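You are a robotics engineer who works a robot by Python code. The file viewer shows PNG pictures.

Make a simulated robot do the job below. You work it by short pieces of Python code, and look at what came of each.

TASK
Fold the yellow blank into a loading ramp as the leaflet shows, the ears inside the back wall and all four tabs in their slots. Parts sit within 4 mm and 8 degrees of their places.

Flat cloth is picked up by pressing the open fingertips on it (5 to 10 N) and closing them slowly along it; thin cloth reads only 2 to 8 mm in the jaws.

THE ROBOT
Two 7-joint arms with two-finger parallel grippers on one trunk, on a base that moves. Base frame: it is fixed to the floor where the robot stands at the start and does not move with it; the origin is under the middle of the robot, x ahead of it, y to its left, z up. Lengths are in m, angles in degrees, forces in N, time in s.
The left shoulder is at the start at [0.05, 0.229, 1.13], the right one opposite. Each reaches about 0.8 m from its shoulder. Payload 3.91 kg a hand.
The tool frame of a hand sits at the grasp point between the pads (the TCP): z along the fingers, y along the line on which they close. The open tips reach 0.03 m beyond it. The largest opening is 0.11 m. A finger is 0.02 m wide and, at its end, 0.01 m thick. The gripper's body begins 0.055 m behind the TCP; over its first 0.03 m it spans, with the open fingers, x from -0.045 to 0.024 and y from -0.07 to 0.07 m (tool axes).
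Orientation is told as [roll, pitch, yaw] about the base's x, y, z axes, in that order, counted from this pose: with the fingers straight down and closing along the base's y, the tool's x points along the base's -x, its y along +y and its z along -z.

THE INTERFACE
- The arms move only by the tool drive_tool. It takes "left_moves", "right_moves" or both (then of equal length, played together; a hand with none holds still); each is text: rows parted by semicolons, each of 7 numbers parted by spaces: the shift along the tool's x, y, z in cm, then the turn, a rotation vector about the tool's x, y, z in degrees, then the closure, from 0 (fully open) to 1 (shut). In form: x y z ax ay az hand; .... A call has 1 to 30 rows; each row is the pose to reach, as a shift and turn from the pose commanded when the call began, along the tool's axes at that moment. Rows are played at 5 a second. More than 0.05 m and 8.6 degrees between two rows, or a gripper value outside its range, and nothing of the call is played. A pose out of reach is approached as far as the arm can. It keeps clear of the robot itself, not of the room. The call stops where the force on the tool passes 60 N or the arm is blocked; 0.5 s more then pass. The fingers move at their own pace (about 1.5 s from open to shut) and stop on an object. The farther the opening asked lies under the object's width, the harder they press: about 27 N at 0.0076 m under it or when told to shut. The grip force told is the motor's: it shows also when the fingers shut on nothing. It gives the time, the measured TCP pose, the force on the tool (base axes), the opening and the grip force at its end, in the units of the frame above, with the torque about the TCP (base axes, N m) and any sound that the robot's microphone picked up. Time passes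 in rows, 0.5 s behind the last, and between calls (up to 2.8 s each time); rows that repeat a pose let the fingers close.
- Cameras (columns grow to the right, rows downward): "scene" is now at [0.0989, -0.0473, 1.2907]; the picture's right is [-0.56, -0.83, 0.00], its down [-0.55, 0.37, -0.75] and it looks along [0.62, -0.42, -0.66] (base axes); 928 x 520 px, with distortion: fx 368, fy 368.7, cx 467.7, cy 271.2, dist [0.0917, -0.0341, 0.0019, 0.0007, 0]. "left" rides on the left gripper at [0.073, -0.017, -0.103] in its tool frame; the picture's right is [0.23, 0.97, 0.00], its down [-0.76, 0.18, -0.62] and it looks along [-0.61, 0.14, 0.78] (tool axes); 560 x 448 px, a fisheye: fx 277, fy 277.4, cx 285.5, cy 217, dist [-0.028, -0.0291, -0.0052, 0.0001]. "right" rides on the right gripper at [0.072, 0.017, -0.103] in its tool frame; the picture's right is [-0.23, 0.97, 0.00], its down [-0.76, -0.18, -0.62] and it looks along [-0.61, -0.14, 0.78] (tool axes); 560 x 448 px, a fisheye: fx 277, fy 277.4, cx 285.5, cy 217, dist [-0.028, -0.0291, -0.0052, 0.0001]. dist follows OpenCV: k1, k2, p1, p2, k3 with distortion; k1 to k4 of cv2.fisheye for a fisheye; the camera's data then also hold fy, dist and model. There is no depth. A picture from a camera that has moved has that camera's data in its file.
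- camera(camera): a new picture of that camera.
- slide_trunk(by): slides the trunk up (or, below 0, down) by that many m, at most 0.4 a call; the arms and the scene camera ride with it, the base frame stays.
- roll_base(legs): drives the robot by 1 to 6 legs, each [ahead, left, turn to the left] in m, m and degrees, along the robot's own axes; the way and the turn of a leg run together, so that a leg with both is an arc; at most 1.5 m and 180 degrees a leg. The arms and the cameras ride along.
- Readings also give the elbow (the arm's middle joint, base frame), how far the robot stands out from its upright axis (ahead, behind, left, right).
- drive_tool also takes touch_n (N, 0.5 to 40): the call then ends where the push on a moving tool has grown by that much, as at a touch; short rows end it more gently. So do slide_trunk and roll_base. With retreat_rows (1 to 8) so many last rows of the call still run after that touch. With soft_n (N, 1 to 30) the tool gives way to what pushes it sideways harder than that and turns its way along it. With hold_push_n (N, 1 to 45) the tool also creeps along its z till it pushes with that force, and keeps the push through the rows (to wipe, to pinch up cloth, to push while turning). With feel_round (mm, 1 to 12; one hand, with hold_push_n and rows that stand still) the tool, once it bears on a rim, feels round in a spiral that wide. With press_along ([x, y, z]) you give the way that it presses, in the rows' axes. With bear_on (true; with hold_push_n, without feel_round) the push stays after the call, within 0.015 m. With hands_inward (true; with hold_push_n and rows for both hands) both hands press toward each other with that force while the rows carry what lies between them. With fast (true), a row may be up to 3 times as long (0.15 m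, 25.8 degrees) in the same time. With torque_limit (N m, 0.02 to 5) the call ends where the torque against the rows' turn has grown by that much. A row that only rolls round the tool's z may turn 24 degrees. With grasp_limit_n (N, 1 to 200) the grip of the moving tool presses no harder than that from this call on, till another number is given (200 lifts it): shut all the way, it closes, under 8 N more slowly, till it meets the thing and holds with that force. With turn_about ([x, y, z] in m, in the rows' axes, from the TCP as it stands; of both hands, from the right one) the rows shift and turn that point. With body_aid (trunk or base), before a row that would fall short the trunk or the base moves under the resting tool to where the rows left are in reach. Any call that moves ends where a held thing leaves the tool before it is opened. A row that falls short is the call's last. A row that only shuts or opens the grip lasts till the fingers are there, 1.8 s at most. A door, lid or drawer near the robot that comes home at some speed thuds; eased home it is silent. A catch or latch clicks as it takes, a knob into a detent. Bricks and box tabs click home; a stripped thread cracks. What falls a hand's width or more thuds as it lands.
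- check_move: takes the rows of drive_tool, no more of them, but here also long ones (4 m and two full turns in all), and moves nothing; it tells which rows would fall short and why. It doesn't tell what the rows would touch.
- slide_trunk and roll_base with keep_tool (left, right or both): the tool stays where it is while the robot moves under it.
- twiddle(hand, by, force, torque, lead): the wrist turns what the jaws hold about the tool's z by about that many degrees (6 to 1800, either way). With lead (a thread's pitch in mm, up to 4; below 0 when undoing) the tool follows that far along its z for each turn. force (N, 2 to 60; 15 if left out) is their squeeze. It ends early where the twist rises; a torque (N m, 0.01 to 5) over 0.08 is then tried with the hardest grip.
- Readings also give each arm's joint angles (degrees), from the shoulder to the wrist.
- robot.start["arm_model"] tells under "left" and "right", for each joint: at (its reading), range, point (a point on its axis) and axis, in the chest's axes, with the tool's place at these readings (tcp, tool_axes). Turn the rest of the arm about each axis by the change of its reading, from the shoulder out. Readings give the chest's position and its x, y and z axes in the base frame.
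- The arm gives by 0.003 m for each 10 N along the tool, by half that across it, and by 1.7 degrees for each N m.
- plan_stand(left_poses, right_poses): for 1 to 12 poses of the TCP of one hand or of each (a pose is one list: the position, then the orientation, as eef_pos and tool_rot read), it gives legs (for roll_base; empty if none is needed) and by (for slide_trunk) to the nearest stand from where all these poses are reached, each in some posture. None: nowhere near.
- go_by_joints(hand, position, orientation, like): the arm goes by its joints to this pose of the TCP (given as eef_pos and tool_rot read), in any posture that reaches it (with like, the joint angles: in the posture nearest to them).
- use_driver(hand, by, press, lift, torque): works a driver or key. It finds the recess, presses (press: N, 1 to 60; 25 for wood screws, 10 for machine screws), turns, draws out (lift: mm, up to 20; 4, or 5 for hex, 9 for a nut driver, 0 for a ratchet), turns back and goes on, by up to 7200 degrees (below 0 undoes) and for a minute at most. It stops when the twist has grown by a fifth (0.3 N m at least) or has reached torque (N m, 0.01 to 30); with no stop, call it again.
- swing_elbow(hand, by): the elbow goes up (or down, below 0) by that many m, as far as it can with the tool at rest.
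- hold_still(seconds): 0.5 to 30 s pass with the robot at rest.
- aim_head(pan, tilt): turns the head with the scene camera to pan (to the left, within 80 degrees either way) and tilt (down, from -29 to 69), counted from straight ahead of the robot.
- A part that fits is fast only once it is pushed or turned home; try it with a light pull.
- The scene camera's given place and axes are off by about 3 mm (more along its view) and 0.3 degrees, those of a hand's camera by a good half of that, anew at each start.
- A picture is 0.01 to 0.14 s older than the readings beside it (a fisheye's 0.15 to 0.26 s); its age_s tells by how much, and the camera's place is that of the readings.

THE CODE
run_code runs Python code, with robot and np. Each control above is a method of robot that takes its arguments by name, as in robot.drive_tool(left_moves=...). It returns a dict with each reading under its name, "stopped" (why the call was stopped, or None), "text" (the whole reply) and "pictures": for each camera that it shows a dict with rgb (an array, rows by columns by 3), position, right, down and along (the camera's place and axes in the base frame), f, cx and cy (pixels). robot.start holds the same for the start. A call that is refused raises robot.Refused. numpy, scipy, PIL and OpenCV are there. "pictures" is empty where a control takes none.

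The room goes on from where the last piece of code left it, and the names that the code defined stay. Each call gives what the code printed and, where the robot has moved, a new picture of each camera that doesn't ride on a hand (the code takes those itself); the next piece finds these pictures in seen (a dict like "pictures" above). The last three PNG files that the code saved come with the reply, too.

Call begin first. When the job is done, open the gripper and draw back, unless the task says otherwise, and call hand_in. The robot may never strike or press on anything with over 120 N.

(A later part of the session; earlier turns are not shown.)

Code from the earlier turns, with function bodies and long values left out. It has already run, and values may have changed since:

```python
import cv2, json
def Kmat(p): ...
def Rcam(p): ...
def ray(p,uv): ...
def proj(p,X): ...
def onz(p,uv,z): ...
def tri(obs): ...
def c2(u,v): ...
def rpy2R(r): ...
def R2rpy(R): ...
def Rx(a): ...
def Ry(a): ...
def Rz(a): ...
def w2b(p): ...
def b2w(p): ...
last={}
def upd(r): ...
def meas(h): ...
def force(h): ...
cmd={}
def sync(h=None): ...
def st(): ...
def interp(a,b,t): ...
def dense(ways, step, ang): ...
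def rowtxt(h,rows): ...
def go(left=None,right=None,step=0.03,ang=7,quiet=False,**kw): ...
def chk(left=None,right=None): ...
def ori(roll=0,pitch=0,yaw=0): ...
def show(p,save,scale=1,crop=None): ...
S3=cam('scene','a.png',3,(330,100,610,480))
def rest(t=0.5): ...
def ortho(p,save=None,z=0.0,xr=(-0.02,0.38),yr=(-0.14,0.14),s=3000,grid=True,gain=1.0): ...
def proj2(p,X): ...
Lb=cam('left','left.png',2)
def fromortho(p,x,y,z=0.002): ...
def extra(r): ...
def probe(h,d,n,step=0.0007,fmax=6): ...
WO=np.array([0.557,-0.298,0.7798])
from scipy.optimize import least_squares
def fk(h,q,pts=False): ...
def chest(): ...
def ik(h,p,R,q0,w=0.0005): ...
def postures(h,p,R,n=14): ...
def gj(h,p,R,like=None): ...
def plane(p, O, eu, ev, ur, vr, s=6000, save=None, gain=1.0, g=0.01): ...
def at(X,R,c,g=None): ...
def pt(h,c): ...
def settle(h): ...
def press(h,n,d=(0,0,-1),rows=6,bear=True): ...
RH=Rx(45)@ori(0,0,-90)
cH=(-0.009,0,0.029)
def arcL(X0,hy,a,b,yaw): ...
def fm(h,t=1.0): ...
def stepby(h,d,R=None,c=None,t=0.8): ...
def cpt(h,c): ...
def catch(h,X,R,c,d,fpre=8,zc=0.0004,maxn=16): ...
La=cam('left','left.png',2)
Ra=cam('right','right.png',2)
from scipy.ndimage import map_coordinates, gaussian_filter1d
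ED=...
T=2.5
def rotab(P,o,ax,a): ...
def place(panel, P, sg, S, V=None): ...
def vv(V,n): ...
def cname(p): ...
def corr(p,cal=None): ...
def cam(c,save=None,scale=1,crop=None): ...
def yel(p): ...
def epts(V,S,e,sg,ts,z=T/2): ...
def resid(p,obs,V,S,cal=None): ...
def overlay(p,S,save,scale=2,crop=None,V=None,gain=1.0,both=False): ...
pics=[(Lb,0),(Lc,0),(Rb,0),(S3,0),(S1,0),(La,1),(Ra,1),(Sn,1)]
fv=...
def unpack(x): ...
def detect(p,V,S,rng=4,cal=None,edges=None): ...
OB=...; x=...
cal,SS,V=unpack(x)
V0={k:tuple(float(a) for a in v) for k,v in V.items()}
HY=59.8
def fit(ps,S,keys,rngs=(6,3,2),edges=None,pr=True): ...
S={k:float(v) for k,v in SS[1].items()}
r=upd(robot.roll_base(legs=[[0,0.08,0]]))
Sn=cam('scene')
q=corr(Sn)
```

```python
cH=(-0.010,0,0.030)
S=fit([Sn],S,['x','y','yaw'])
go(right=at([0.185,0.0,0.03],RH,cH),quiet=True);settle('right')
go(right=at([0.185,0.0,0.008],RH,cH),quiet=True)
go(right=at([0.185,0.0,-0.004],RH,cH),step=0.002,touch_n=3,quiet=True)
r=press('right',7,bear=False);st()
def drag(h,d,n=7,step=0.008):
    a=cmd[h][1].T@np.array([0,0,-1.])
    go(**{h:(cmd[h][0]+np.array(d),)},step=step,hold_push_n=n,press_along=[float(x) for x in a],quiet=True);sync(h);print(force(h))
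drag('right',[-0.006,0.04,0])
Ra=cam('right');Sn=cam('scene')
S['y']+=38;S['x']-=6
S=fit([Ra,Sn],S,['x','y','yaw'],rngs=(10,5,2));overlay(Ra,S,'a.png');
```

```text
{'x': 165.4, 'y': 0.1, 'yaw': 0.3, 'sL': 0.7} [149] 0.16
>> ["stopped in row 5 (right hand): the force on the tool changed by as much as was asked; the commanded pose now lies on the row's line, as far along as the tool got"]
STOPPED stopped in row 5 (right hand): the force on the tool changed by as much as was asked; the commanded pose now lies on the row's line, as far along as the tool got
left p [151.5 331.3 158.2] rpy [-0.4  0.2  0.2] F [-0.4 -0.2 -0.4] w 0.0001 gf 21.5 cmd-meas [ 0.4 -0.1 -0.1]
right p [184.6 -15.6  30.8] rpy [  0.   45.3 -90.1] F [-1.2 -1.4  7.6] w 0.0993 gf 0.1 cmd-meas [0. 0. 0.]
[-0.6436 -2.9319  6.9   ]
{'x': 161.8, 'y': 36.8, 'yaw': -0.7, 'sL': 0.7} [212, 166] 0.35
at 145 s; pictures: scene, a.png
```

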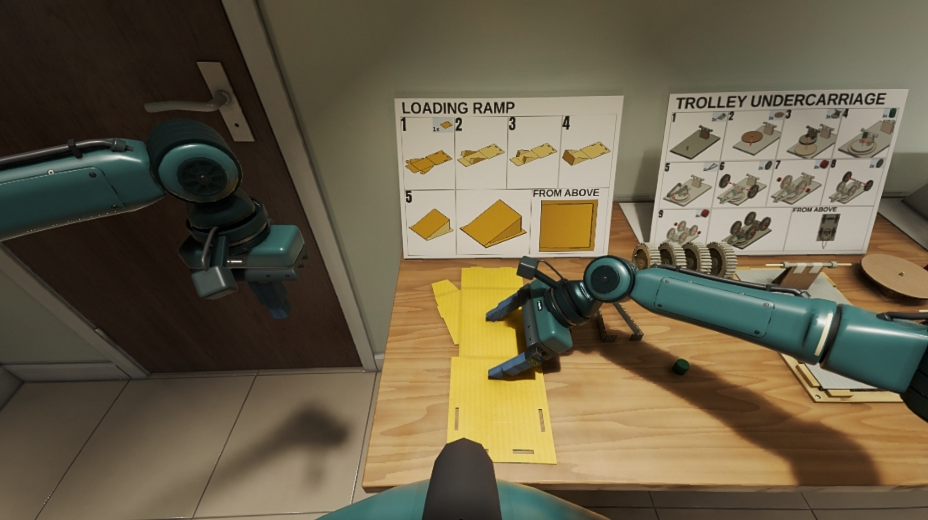

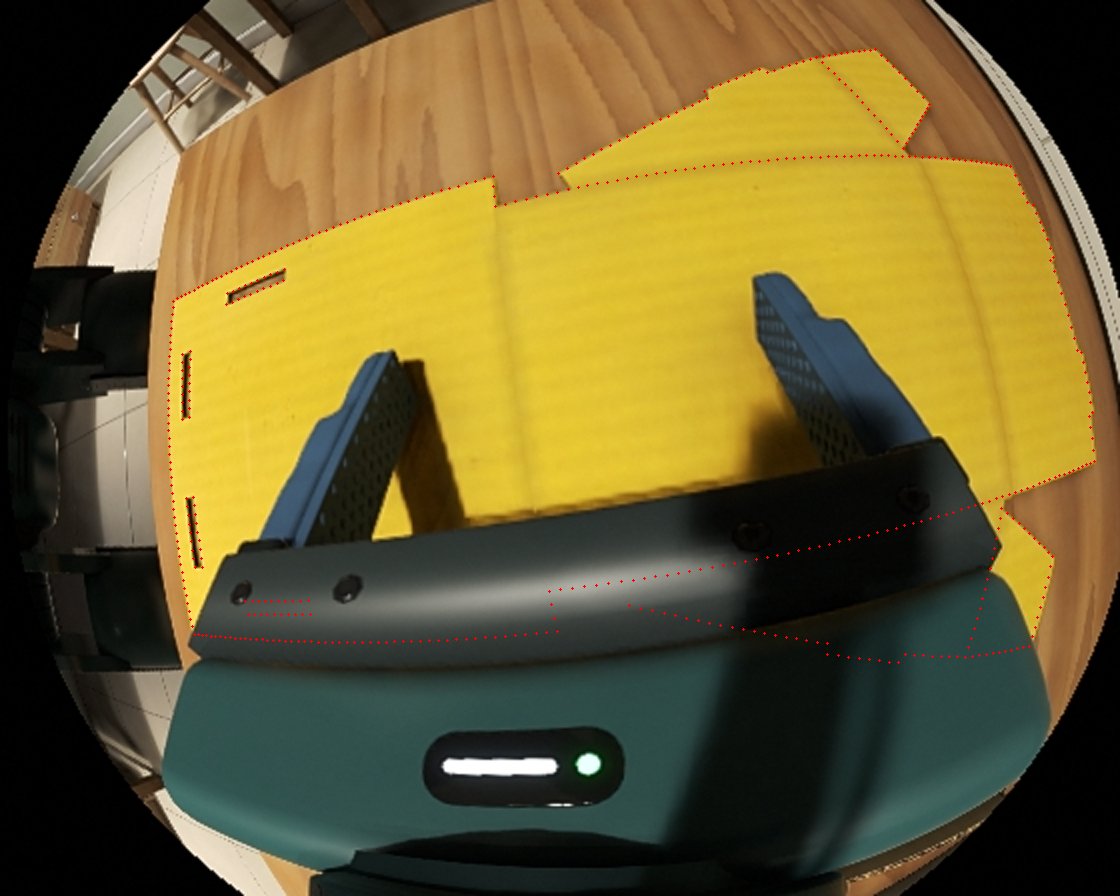

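```python
drag('right',[-0.012,0.107,0])
Ra=cam('right');Sn=cam('scene')
S['y']+=103;S['x']-=11
S=fit([Ra,Sn],S,['x','y','yaw'],rngs=(10,5,2));overlay(Ra,S,'a.png');
ortho(corr(Sn),'b.png',z=0,xr=(-0.04,0.42),yr=(0.0,0.30),s=2000);
```

```text
[ 0.8072 -3.206   6.5   ]
{'x': 150.2, 'y': 144.1, 'yaw': -2.4, 'sL': 0.7} [186, 185] 0.45
at 149 s; pictures: scene, a.png, b.png
```

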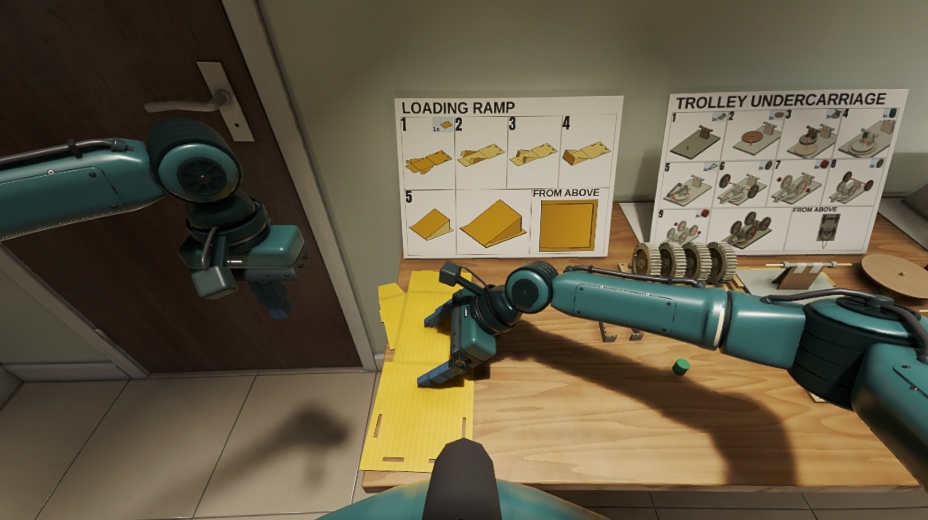

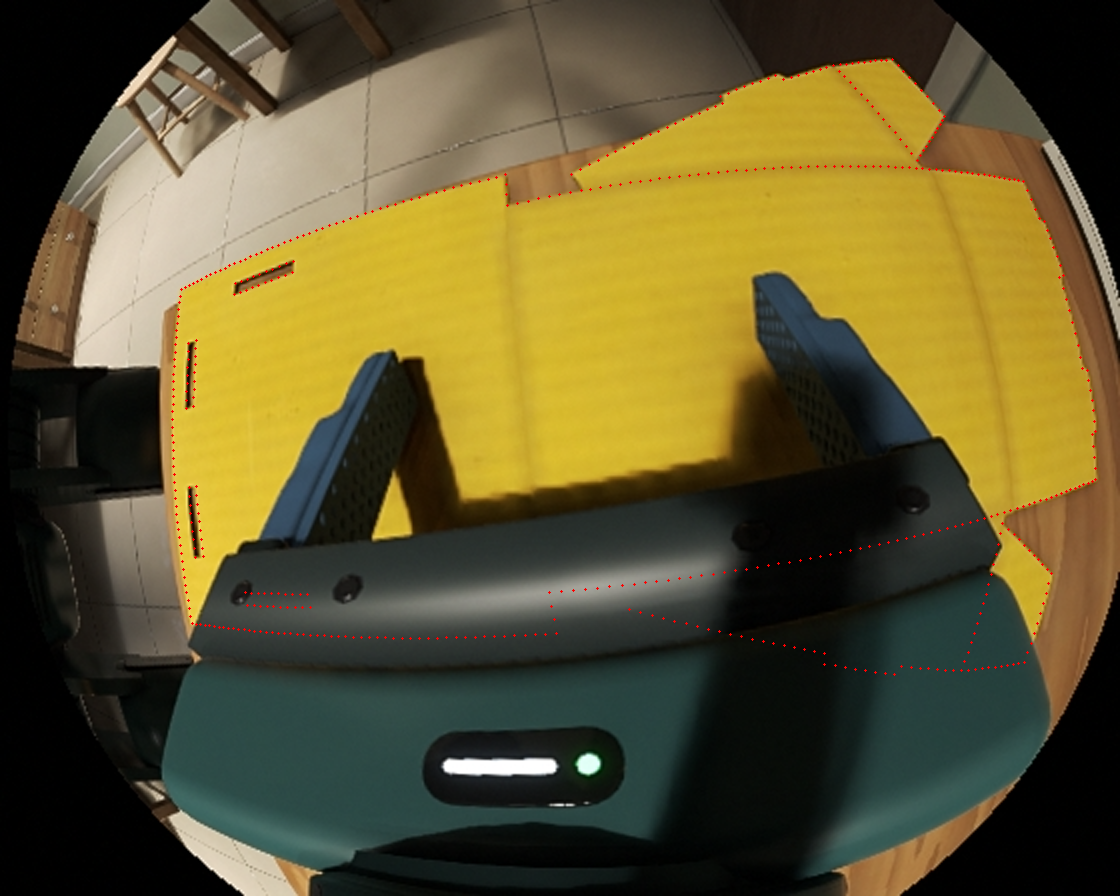

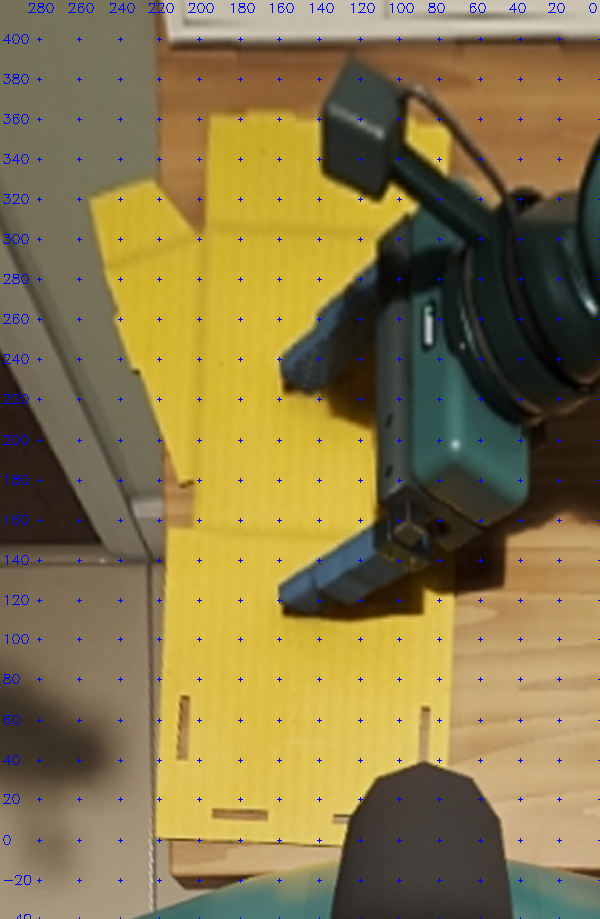

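```python
def D(x,y,z,S_=None):
    s=S_ or S; return (Rz(s['yaw'])@np.array([x,y,z],float)+[s['x'],s['y'],0])/1000
def RD(R): return Rz(S['yaw'])@R
def side_R(h,tilt=45): 
    return RD(Rx(tilt)@ori(0,0,-90) if h=='right' else Rx(-tilt)@ori(0,0,90))
cU=(0.010,0,0.030)
def lift(h,dz=0.02):
    sync(h);go(**{h:(cmd[h][0]+[0,0,dz],)},quiet=True);settle(h)
def hold(h,X,R,n=20,c=None,g=1.0):
    c=cH if c is None else c;X=np.array(X)
    go(**{h:at(X+[0,0,0.02],R,c,g)},quiet=True);settle(h)
    go(**{h:at(X+[0,0,0.005],R,c,g)},quiet=True)
    go(**{h:at(X+[0,0,-0.007],R,c,g)},step=0.002,touch_n=3,quiet=True)
    press(h,n);print('hold',h,np.round(pt(h,c)*1000,1),np.round(force(h),1))
lift('right')
go(right=[(None,None,1.0)]*2,quiet=True)
hold('right',D(108,-8,2.5),side_R('right'))
RLs=side_R('left')
def wallpt(sg,xd,r,a): 
    a=np.radians(a);return D(xd,sg*(HY+r*np.cos(a)+1.25*np.sin(a)),1.25+r*np.sin(a)-1.25*np.cos(a))
w=[at(D(113,140,100),RLs,cU,1),at(D(113,135,-20),RLs,cU,1),at(D(113,98,-20),RLs,cU,1)]
chk(left=w)
go(left=w[:2],quiet=True);settle('left');go(left=w[2:])
print(last['left_joint angles'],last['left_elbow'])
La=cam('left','left.png',2)
```

```text
>> ["stopped in row 6 (right hand): the force on the tool changed by as much as was asked; the commanded pose now lies on the row's line, as far along as the tool got"]
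STOPPED stopped in row 6 (right hand): the force on the tool changed by as much as was asked; the commanded pose now lies on the row's line, as far along as the tool got
hold right [259.6 134.4   2.7] [ 0.5 -0.  20.3]
every row is in reach
left p [266.6 266.5  -5.1] rpy [-0.2 45.1 87.5] F [-1.1 -0.6 -0.8] w 0.0001 gf 21.2 cmd-meas [ 1.8 -1.  -0.8]
right p [258.9 119.7  30.7] rpy [  0.6  46.2 -91.9] F [-0.3 -0.7 20. ] w 0.0 gf 14.6 cmd-meas [-0.1  0.1  0. ]
[62.4, 34.5, -86.6, 51.6, 129.7, -62.0, 83.4] [0.7078, 0.1492, 1.0295]
at 163 s; pictures: scene, left.png
```

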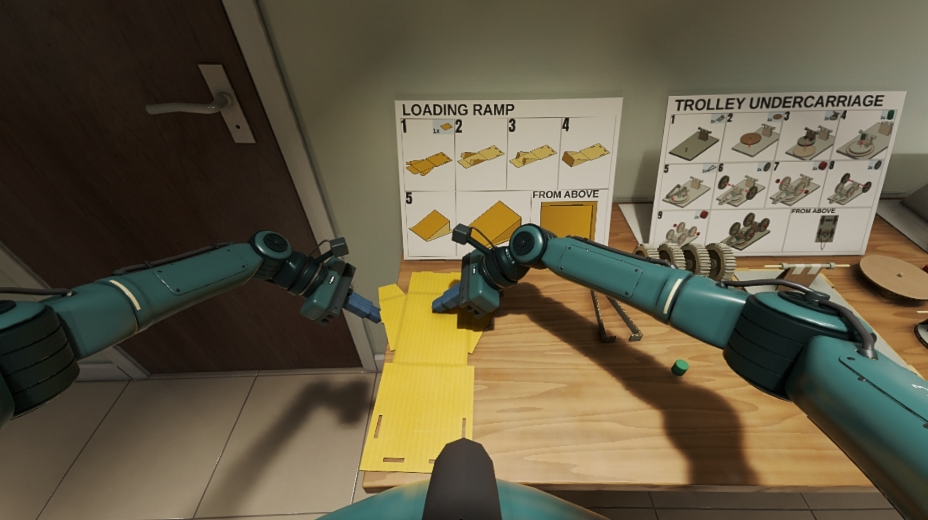

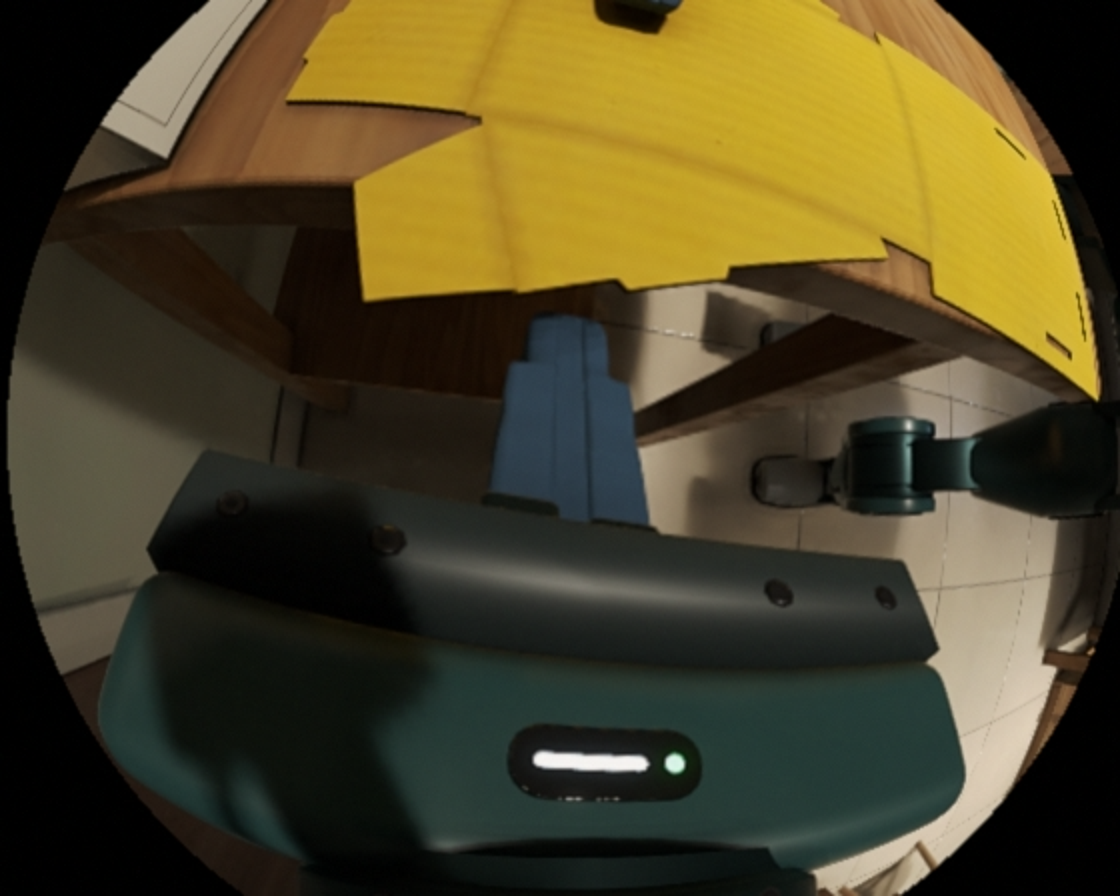

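```python
def tipS(sg,a,xd=113,r=34,re=46):
    if a>=45: return wallpt(sg,xd,r,a)
    return wallpt(sg,xd,re,a)-Rz(S['yaw'])@np.array([0,sg*.707,.707])*(re-r)/1000
def sweep(h,fn,a0,a1,R,c=cU,da=4,**kw):
    n=max(1,int(np.ceil(abs(a1-a0)/da)))
    r=go(**{h:[at(fn(a),R,c) for a in np.linspace(a0,a1,n+1)[1:]]},quiet=True,**kw)
    F=fm(h,0.6);print(a1,'tip',np.round(pt(h,c)*1000,1),'err',np.round((pt(h,c)-fn(a1))*1000,1),'F',np.round(F,1))
fL=lambda a:tipS(1,a)
sweep('left',fL,-14,20,RLs);sweep('left',fL,20,45,RLs);sweep('left',fL,45,75,RLs);sweep('left',fL,75,110,RLs)
La=cam('left');Ra=cam('right');overlay(Ra,dict(S,sL=110),'a.png');overlay(La,dict(S,sL=110),'b.png');
```

```text
20 tip [266.3 237.2   7.1] err [-0.8  3.  -0.3] F [-0.5  2.5 -1.3]
45 tip [265.4 227.   23.8] err [-1.2  3.  -0.7] F [-0.4  1.7 -1.2]
75 tip [266.3 211.   34.2] err [0.3 1.9 0.4] F [ 0.3  2.1 -0.7]
110 tip [265.4 189.2  34.7] err [0.3 0.6 1. ] F [-0.6  3.3 -0.8]
at 173 s; pictures: scene, a.png, b.png
```

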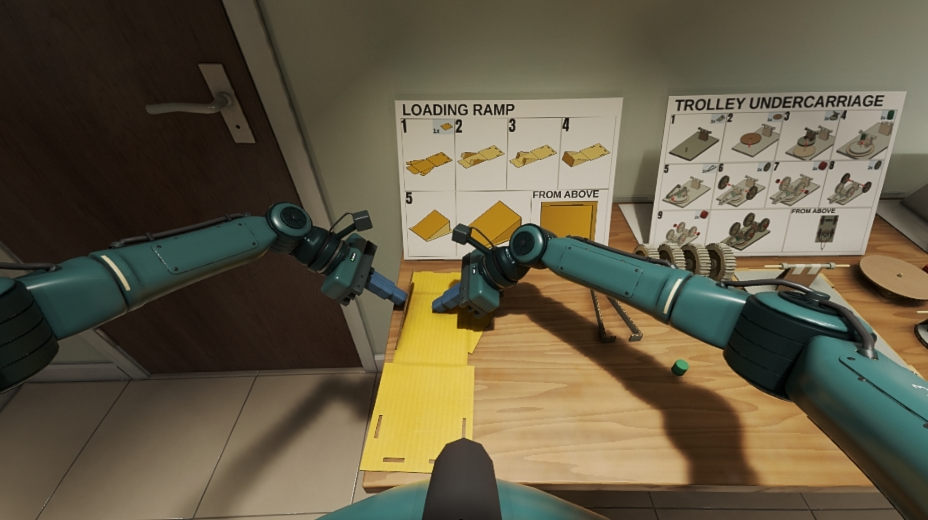

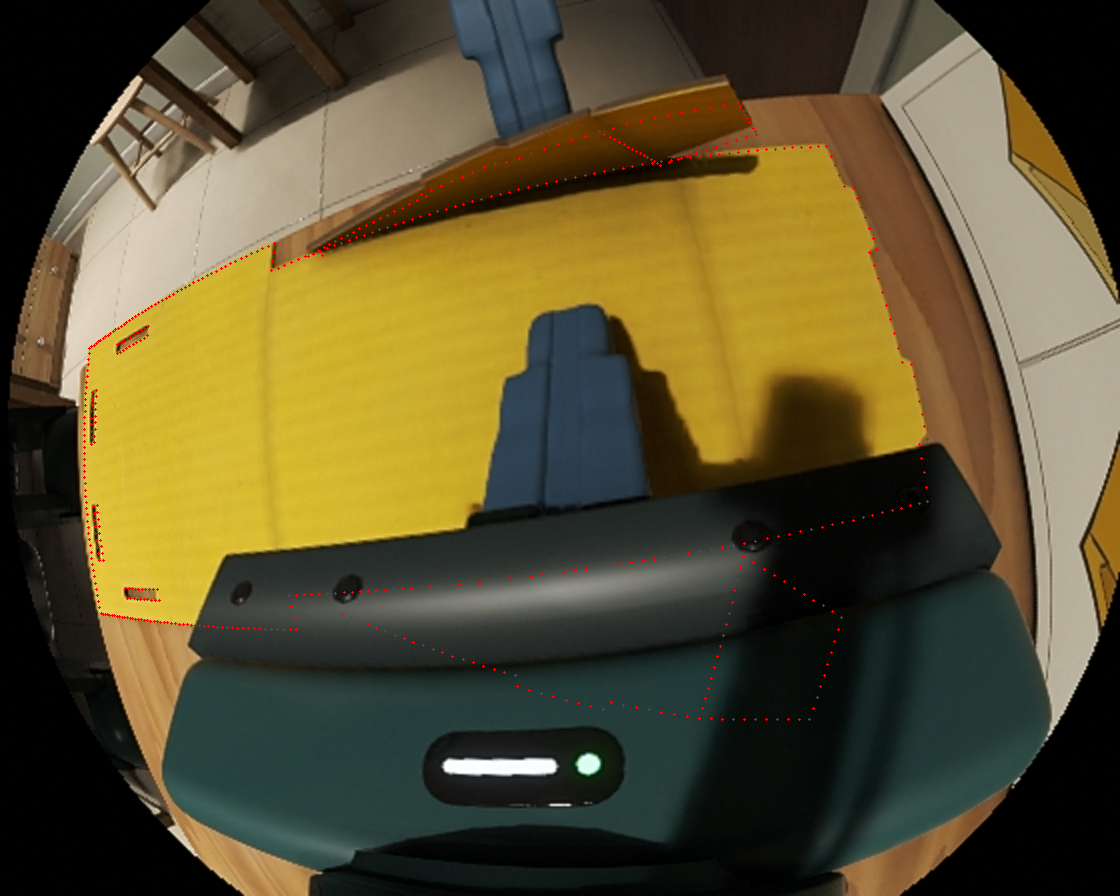

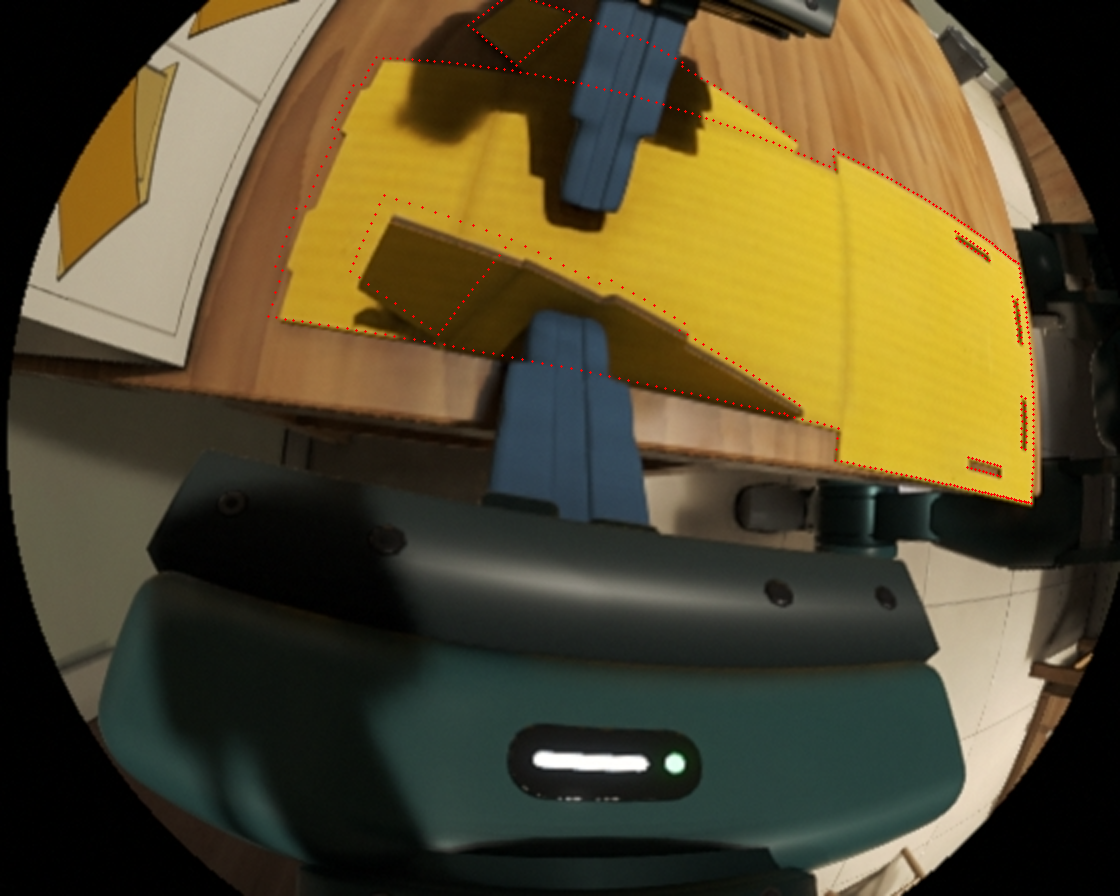

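```python
def scan(ps,S,key,vals,edges,sgs,pr=True):
    sc=[]
    for v in vals:
        S2=dict(S);S2[key]=v;tot=[]
        for p in ps:
            q=corr(p)
            if '_l' not in p: p['_l']=np.log(cv2.GaussianBlur(p['rgb'].astype(np.float32),(0,0),0.6)+12)
            t=0
            for e in edges:
                n=max(3,int(np.linalg.norm(vv(V0,e[1])-vv(V0,e[2]))/1.5));ts=np.linspace(.05,.95,n)
                for sg in sgs:
                    for z in(T/2,-T/2):
                        u=proj2(q,w2b(epts(V0,S2,e,sg,ts,z)));d=np.gradient(u,axis=0);d/=np.linalg.norm(d,axis=1,keepdims=True)+1e-9;nn=d[:,::-1]*[1,-1]
                        g=np.array([map_coordinates(p['_l'][...,c],(u+nn*.7)[:,::-1].T,order=1)-map_coordinates(p['_l'][...,c],(u-nn*.7)[:,::-1].T,order=1) for c in range(3)])
                        t+=np.minimum(np.abs(g).sum(0),0.8).sum()
            tot.append(t)
        sc.append(tot)
    sc=np.array(sc);b=[float(vals[i]) for i in sc.argmax(0)];bb=float(vals[sc.sum(1).argmax()])
    if pr: print(key,'each',b,'all',bb)
    return bb
EW=[e for e in ED if e[0]=='side' and e[1]!='n1'];EE=[e for e in ED if e[0]=='ear'];EB=[e for e in ED if e[0]=='back']
EF=[e for e in ED if e[0] in('base','deck','back')]
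S=fit([La,Ra],S,['x','y','yaw'],edges=EF)
scan([La,Ra],S,'sL',np.arange(90,120,.5),EW+EE,[1])
sweep('left',fL,110,50,RLs)
La=cam('left');Ra=cam('right')
S['sL']=scan([La,Ra],S,'sL',np.arange(50,110,.5),EW+EE,[1])
overlay(Ra,S,'a.png');overlay(La,S,'b.png');
```

```text
{'x': 147.3, 'y': 145.0, 'yaw': -2.4, 'sL': 0.7} [159, 98] 1.04
sL each [104.5, 106.5] all 104.5
50 tip [263.9 223.3  25.7] err [ 0.4  0.4 -0.8] F [-0.3 -0.4 -0.4]
sL each [68.5, 71.0] all 68.5
at 177 s; pictures: scene, a.png, b.png
```

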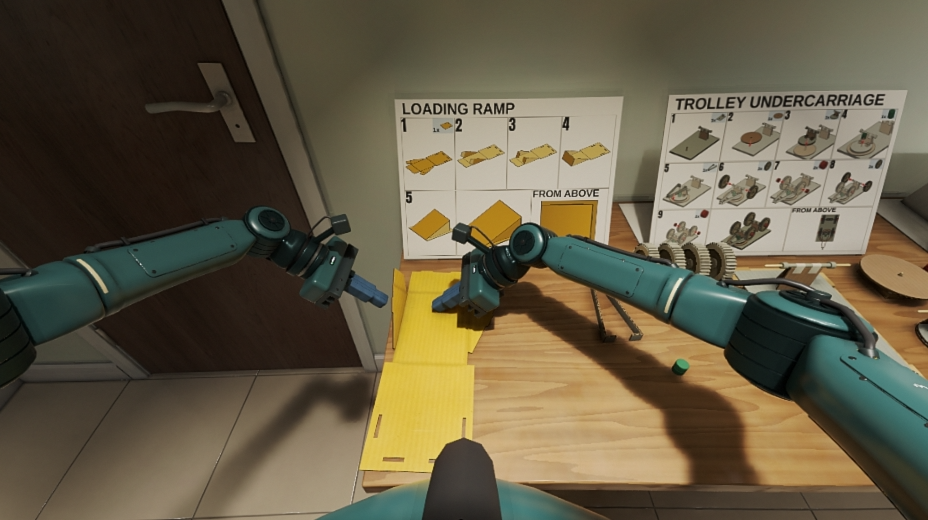

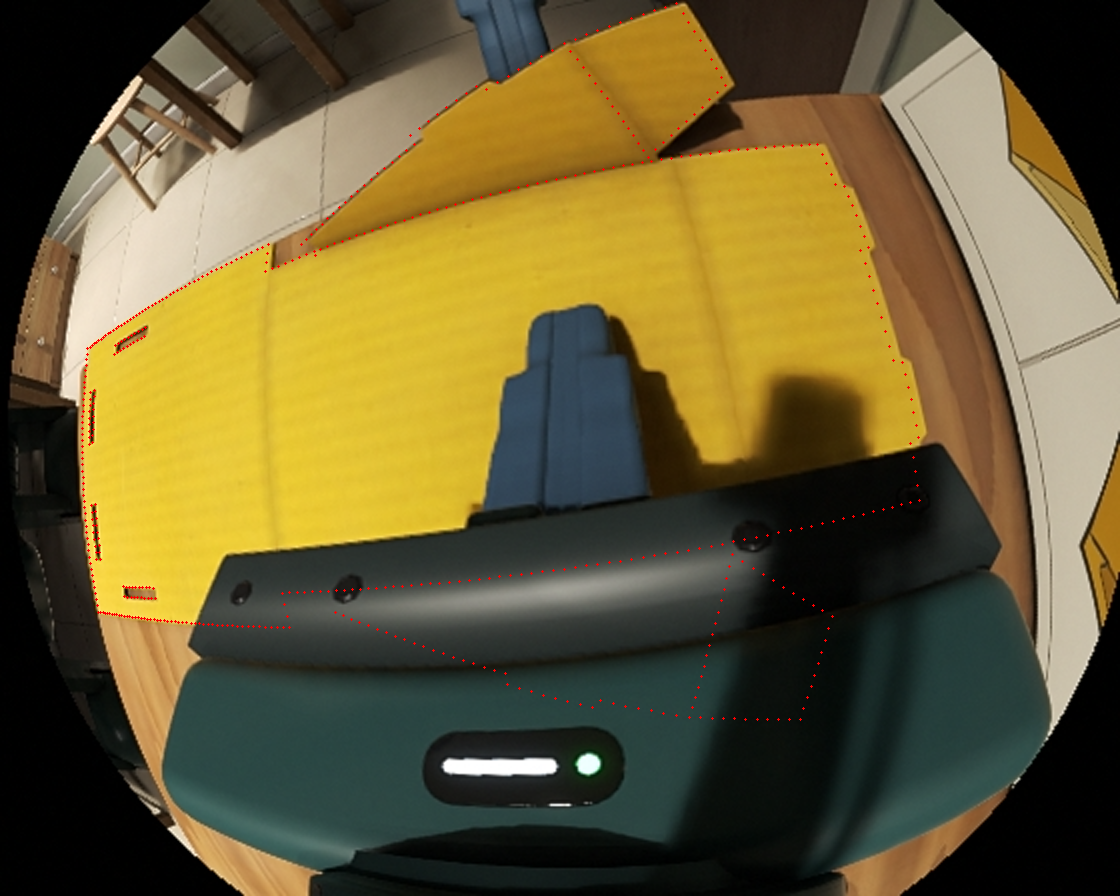

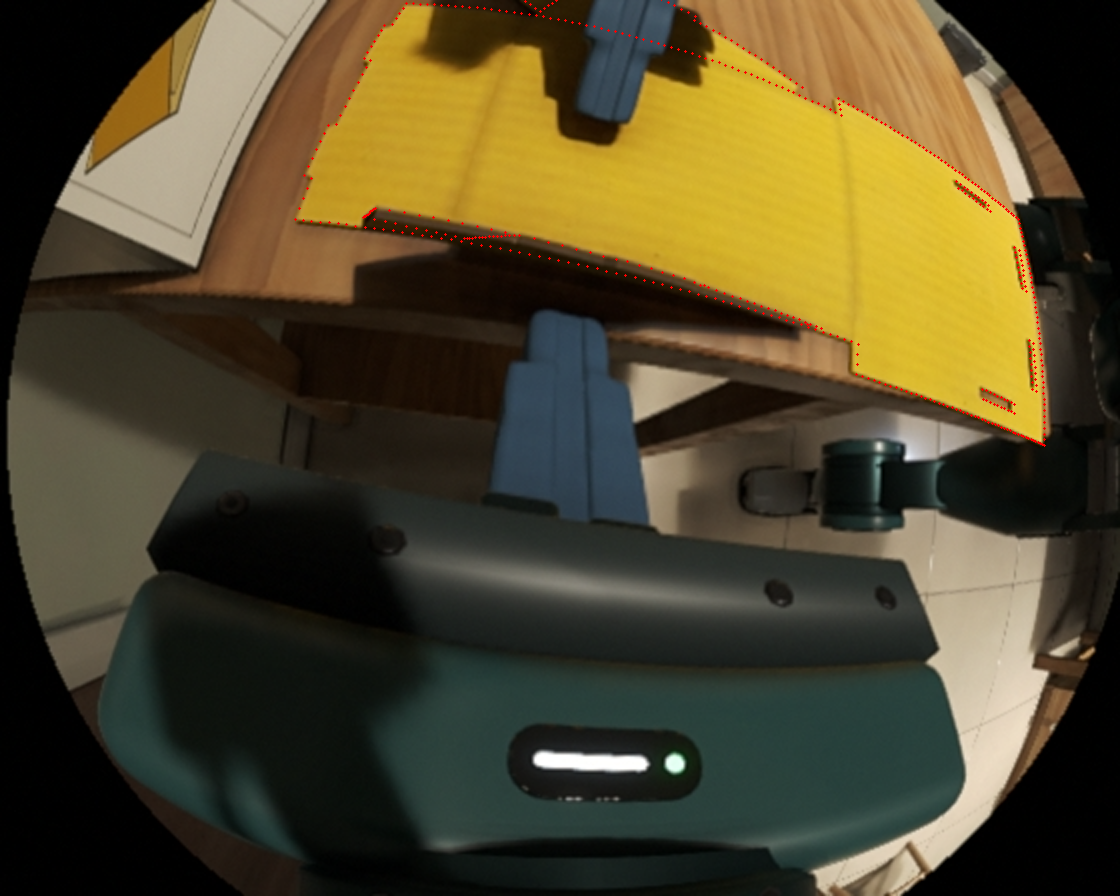

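```python
def measure(ps,key,vals,edges,sgs,flat=None):
    out=[]
    for p in ps:
        S2=fit([p],S,['x','y','yaw'],rngs=(5,3,2),edges=flat or EF,pr=False)
        out.append((scan([p],S2,key,vals,edges,sgs,pr=False),round(S2['x'],1),round(S2['y'],1),round(S2['yaw'],1)))
    print(key,out);return float(np.mean([o[0] for o in out]))
measure([La,Ra],'sL',np.arange(60,80,.5),EW+EE,[1])
sweep('left',fL,50,110,RLs)
measure([cam('left'),cam('right')],'sL',np.arange(90,120,.5),EW+EE,[1])
for i in range(3): print(fm('left',8))
sweep('left',fL,110,50,RLs)
La=cam('left');Ra=cam('right')
measure([La,Ra],'sL',np.arange(60,100,.5),EW+EE,[1])
rest(10)
measure([cam('left'),cam('right')],'sL',np.arange(60,100,.5),EW+EE,[1])
```

```text
sL [(68.5, 147.2, 144.9, -2.3), (68.0, 150.2, 144.7, -2.2)]
110 tip [262.6 191.3  33.7] err [0.4 1.6 0.1] F [0.7 0.8 1.5]
sL [(102.5, 146.6, 144.4, -2.5), (104.5, 150.1, 144.6, -2.2)]
[-0.3931  1.2391  0.9   ]
[-0.4187  1.6507  1.1   ]
[-0.9952  1.153   1.6   ]
50 tip [261.7 224.   26.7] err [-1.8  1.1  0.2] F [-0.  -0.3 -0.2]
sL [(80.0, 146.1, 145.3, -2.5), (80.0, 150.1, 144.7, -2.2)]
sL [(80.0, 146.0, 145.4, -2.5), (80.0, 150.1, 144.7, -2.2)]
at 219 s; pictures: scene
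```

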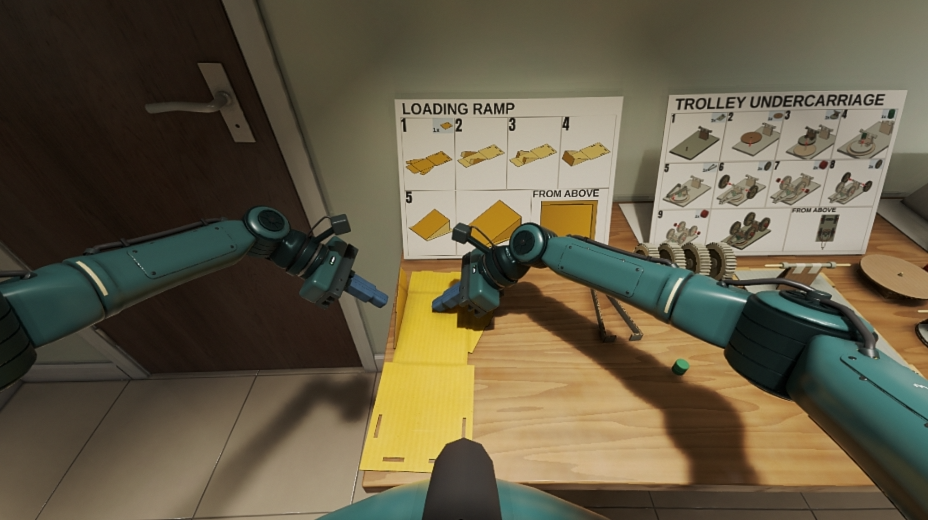

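```python
sweep('left',fL,50,110,RLs)
measure([cam('left'),cam('right')],'sL',np.arange(90,120,.5),EW+EE,[1])
for i in range(2): print(fm('left',20))
measure([cam('left'),cam('right')],'sL',np.arange(90,120,.5),EW+EE,[1])
sweep('left',fL,110,60,RLs)
La=cam('left');Ra=cam('right')
measure([La,Ra],'sL',np.arange(60,105,.5),EW+EE,[1])
```

```text
110 tip [261.4 191.   33.2] err [-0.8  1.3 -0.4] F [0.  0.9 1.1]
sL [(103.5, 146.5, 144.4, -2.5), (105.0, 150.1, 144.6, -2.2)]
[-0.0513  0.823   0.7   ]
[0.3859 0.4371 1.2   ]
sL [(103.5, 146.5, 144.3, -2.5), (105.0, 150.1, 144.5, -2.3)]
60 tip [263.2 218.9  29.4] err [-0.1  0.7 -0.7] F [-0.5 -0.3  0.2]
sL [(81.0, 147.6, 145.6, -2.4), (81.0, 150.2, 144.6, -2.2)]
at 266 s; pictures: scene
```

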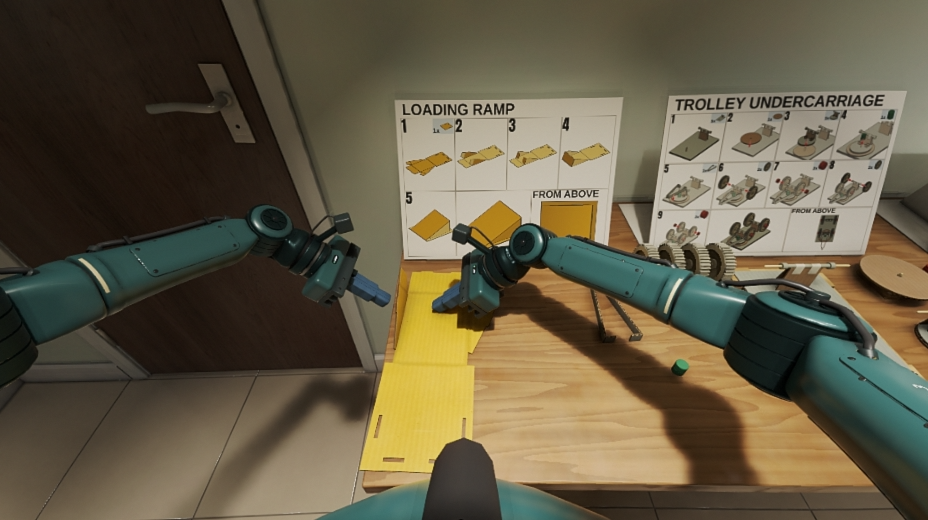

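```python
sweep('left',fL,60,118,RLs)
measure([cam('left'),cam('right')],'sL',np.arange(100,125,.5),EW+EE,[1])
print(fm('left',30))
measure([cam('left'),cam('right')],'sL',np.arange(100,125,.5),EW+EE,[1])
sweep('left',fL,118,70,RLs)
La=cam('left');Ra=cam('right')
S['sL']=measure([La,Ra],'sL',np.arange(80,100,.25),EW+EE,[1])
overlay(Ra,fit([Ra],S,['x','y','yaw'],edges=EF),'a.png',scale=4,crop=(130,0,410,160),both=True);overlay(La,fit([La],S,['x','y','yaw'],edges=EF),'b.png',scale=4,crop=(160,60,440,220),both=True);
```

```text
118 tip [261.7 187.4  33.2] err [-0.3  2.2  1.3] F [-0.5  1.9  0.2]
sL [(109.0, 147.2, 143.5, -2.5), (111.0, 151.6, 143.0, -2.4)]
[-0.3885  1.5553  0.    ]
sL [(109.0, 147.3, 143.4, -2.5), (111.0, 151.7, 142.9, -2.4)]
70 tip [261.8 212.8  33.4] err [-1.3 -0.1  0.6] F [-0.4 -0.   0.6]
sL [(86.0, 147.5, 145.0, -2.5), (86.5, 151.7, 142.9, -2.4)]
{'x': 151.7, 'y': 142.9, 'yaw': -2.4, 'sL': 86.2} [101] 0.37
{'x': 147.5, 'y': 145.0, 'yaw': -2.5, 'sL': 86.2} [164] 0.42
at 303 s; pictures: scene, a.png, b.png
```

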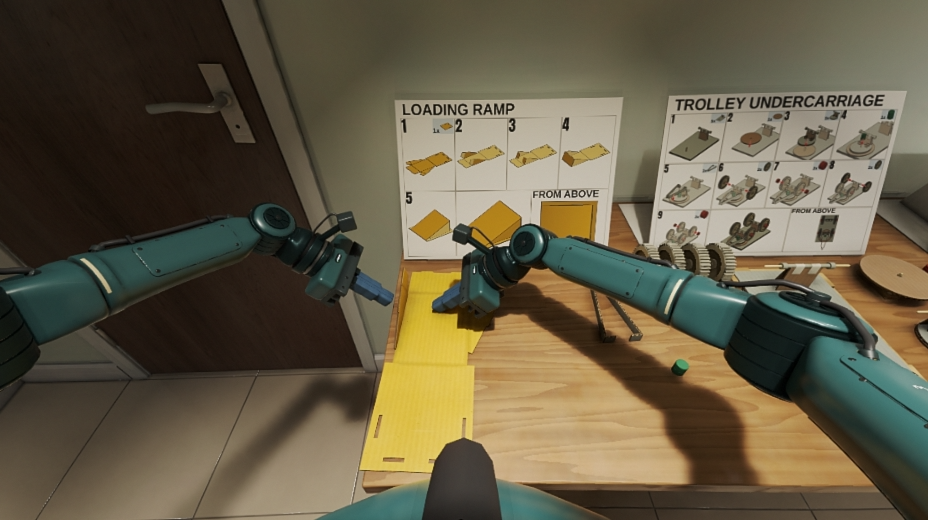

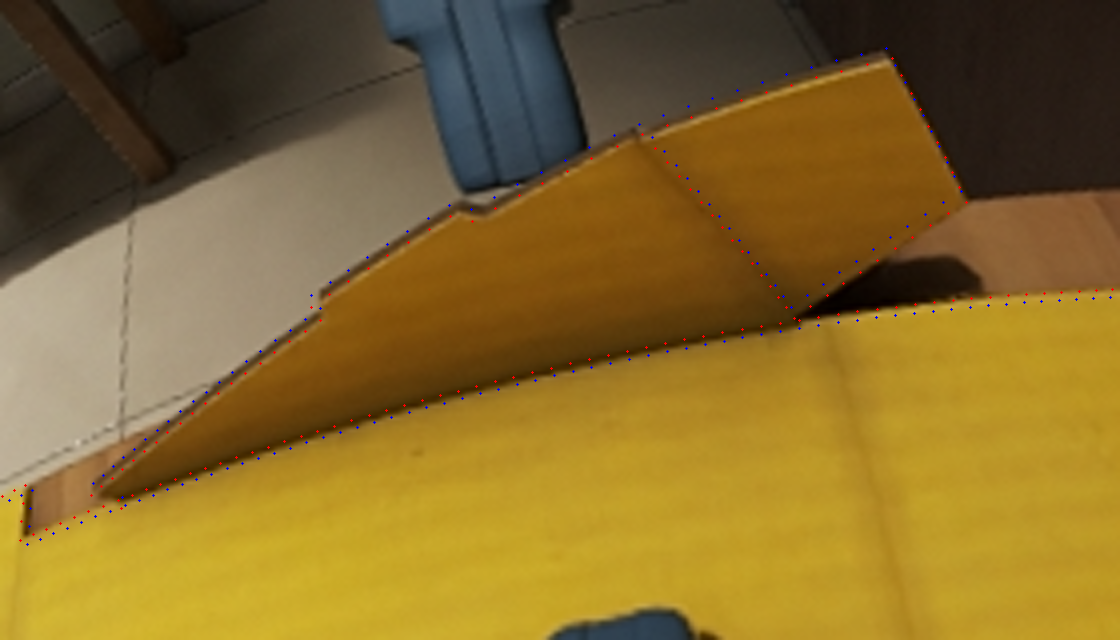

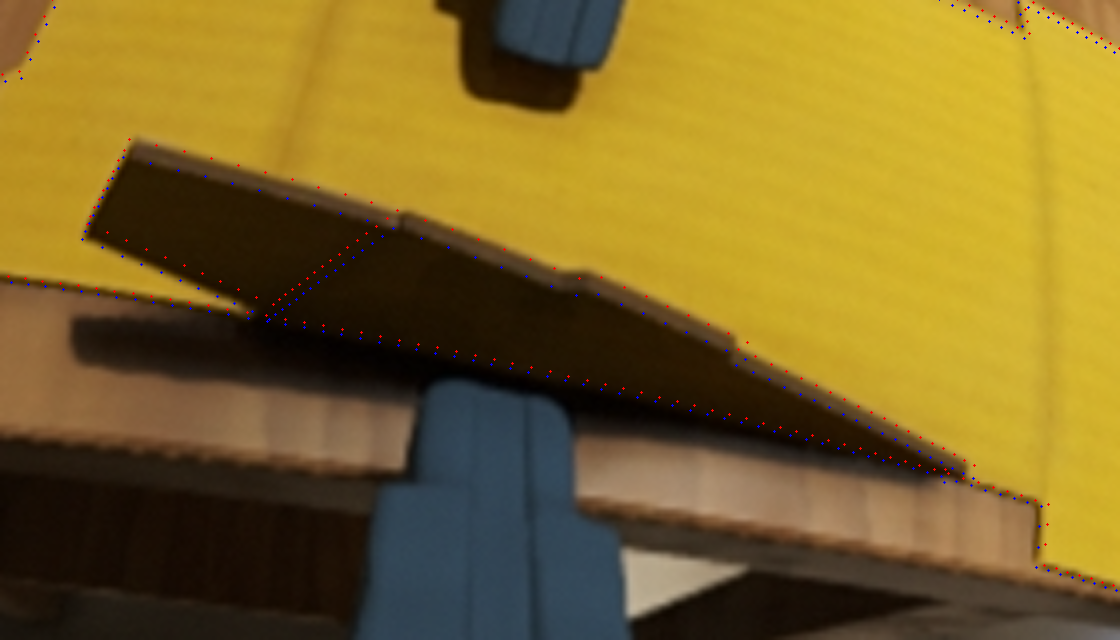

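```python
sweep('left',fL,70,121,RLs)
a=measure([cam('left'),cam('right')],'sL',np.arange(100,125,.25),EW+EE,[1])
cur=121
if a<112.8:
    sweep('left',fL,121,121+113.6-a,RLs);cur=121+113.6-a
    a=measure([cam('left'),cam('right')],'sL',np.arange(100,125,.25),EW+EE,[1])
print(fm('left',30))
sweep('left',fL,cur,70,RLs)
La=cam('left');Ra=cam('right')
S['sL']=measure([La,Ra],'sL',np.arange(80,100,.25),EW+EE,[1])
```

```text
121 tip [261.1 184.4  32.2] err [-0.9  0.7  1.1] F [0.  0.9 1.1]
sL [(113.0, 148.2, 143.8, -2.5), (115.5, 151.7, 142.8, -2.4)]
[0.4043 1.7019 1.1   ]
70 tip [262.2 214.7  32.5] err [-1.   1.8 -0.3] F [-0.1  0.2 -0.2]
sL [(89.5, 147.6, 144.0, -2.4), (91.5, 151.7, 142.8, -2.4)]
at 341 s; pictures: scene
```

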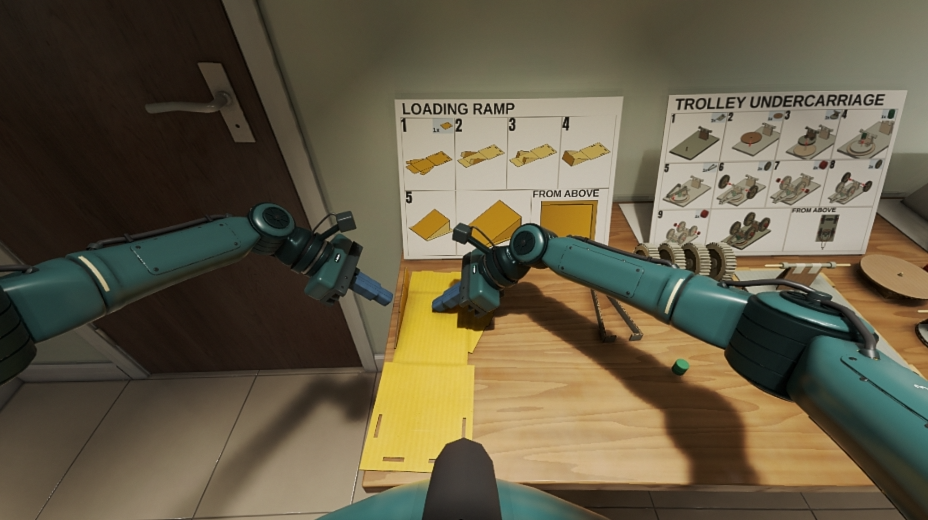

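```python
settle('left')
go(left=[(cmd['left'][0]+[0,0.02,0.05],)],quiet=True)
lift('right',0.02)
go(right=at([0.25,0.0,0.06],side_R('right'),cH),quiet=True)
RG=RD(ori(0,0,0));cT=(0,0,0.03)
chk(left=[at(D(98,HY,85),RG,cT,0.7),at(D(98,HY,10),RG,cT,0.7)])
go(left=at(D(98,HY,85),RG,cT,0.7),quiet=True);settle('left')
La=cam('left');S=fit([La],S,['x','y','yaw'],edges=EF)
go(left=at(D(98,HY,55),RG,cT,0.7),quiet=True);rest()
La=cam('left');S=fit([La],S,['x','y','yaw'],edges=EF);scan([La],S,'sL',np.arange(80,100,.25),EW+EE,[1]);overlay(La,S,'a.png',both=True);st()
```

```text
every row is in reach
{'x': 151.2, 'y': 143.6, 'yaw': -2.7, 'sL': 90.5} [40] 0.1
{'x': 149.7, 'y': 143.1, 'yaw': -2.7, 'sL': 90.5} [39] 0.12
sL each [90.75] all 90.75
left p [251.2 200.1  84.8] rpy [ 0.1  0.  -2.6] F [ 0.9 -0.1  0.5] w 0.033 gf 0.1 cmd-meas [ 0.6 -1.3  0.2]
right p [249.8 -13.5  87. ] rpy [  0.2  44.8 -92.5] F [0.7 0.3 0. ] w 0.0 gf 15.0 cmd-meas [-0.4 -0.6  1.3]
at 351 s; pictures: scene, a.png
```

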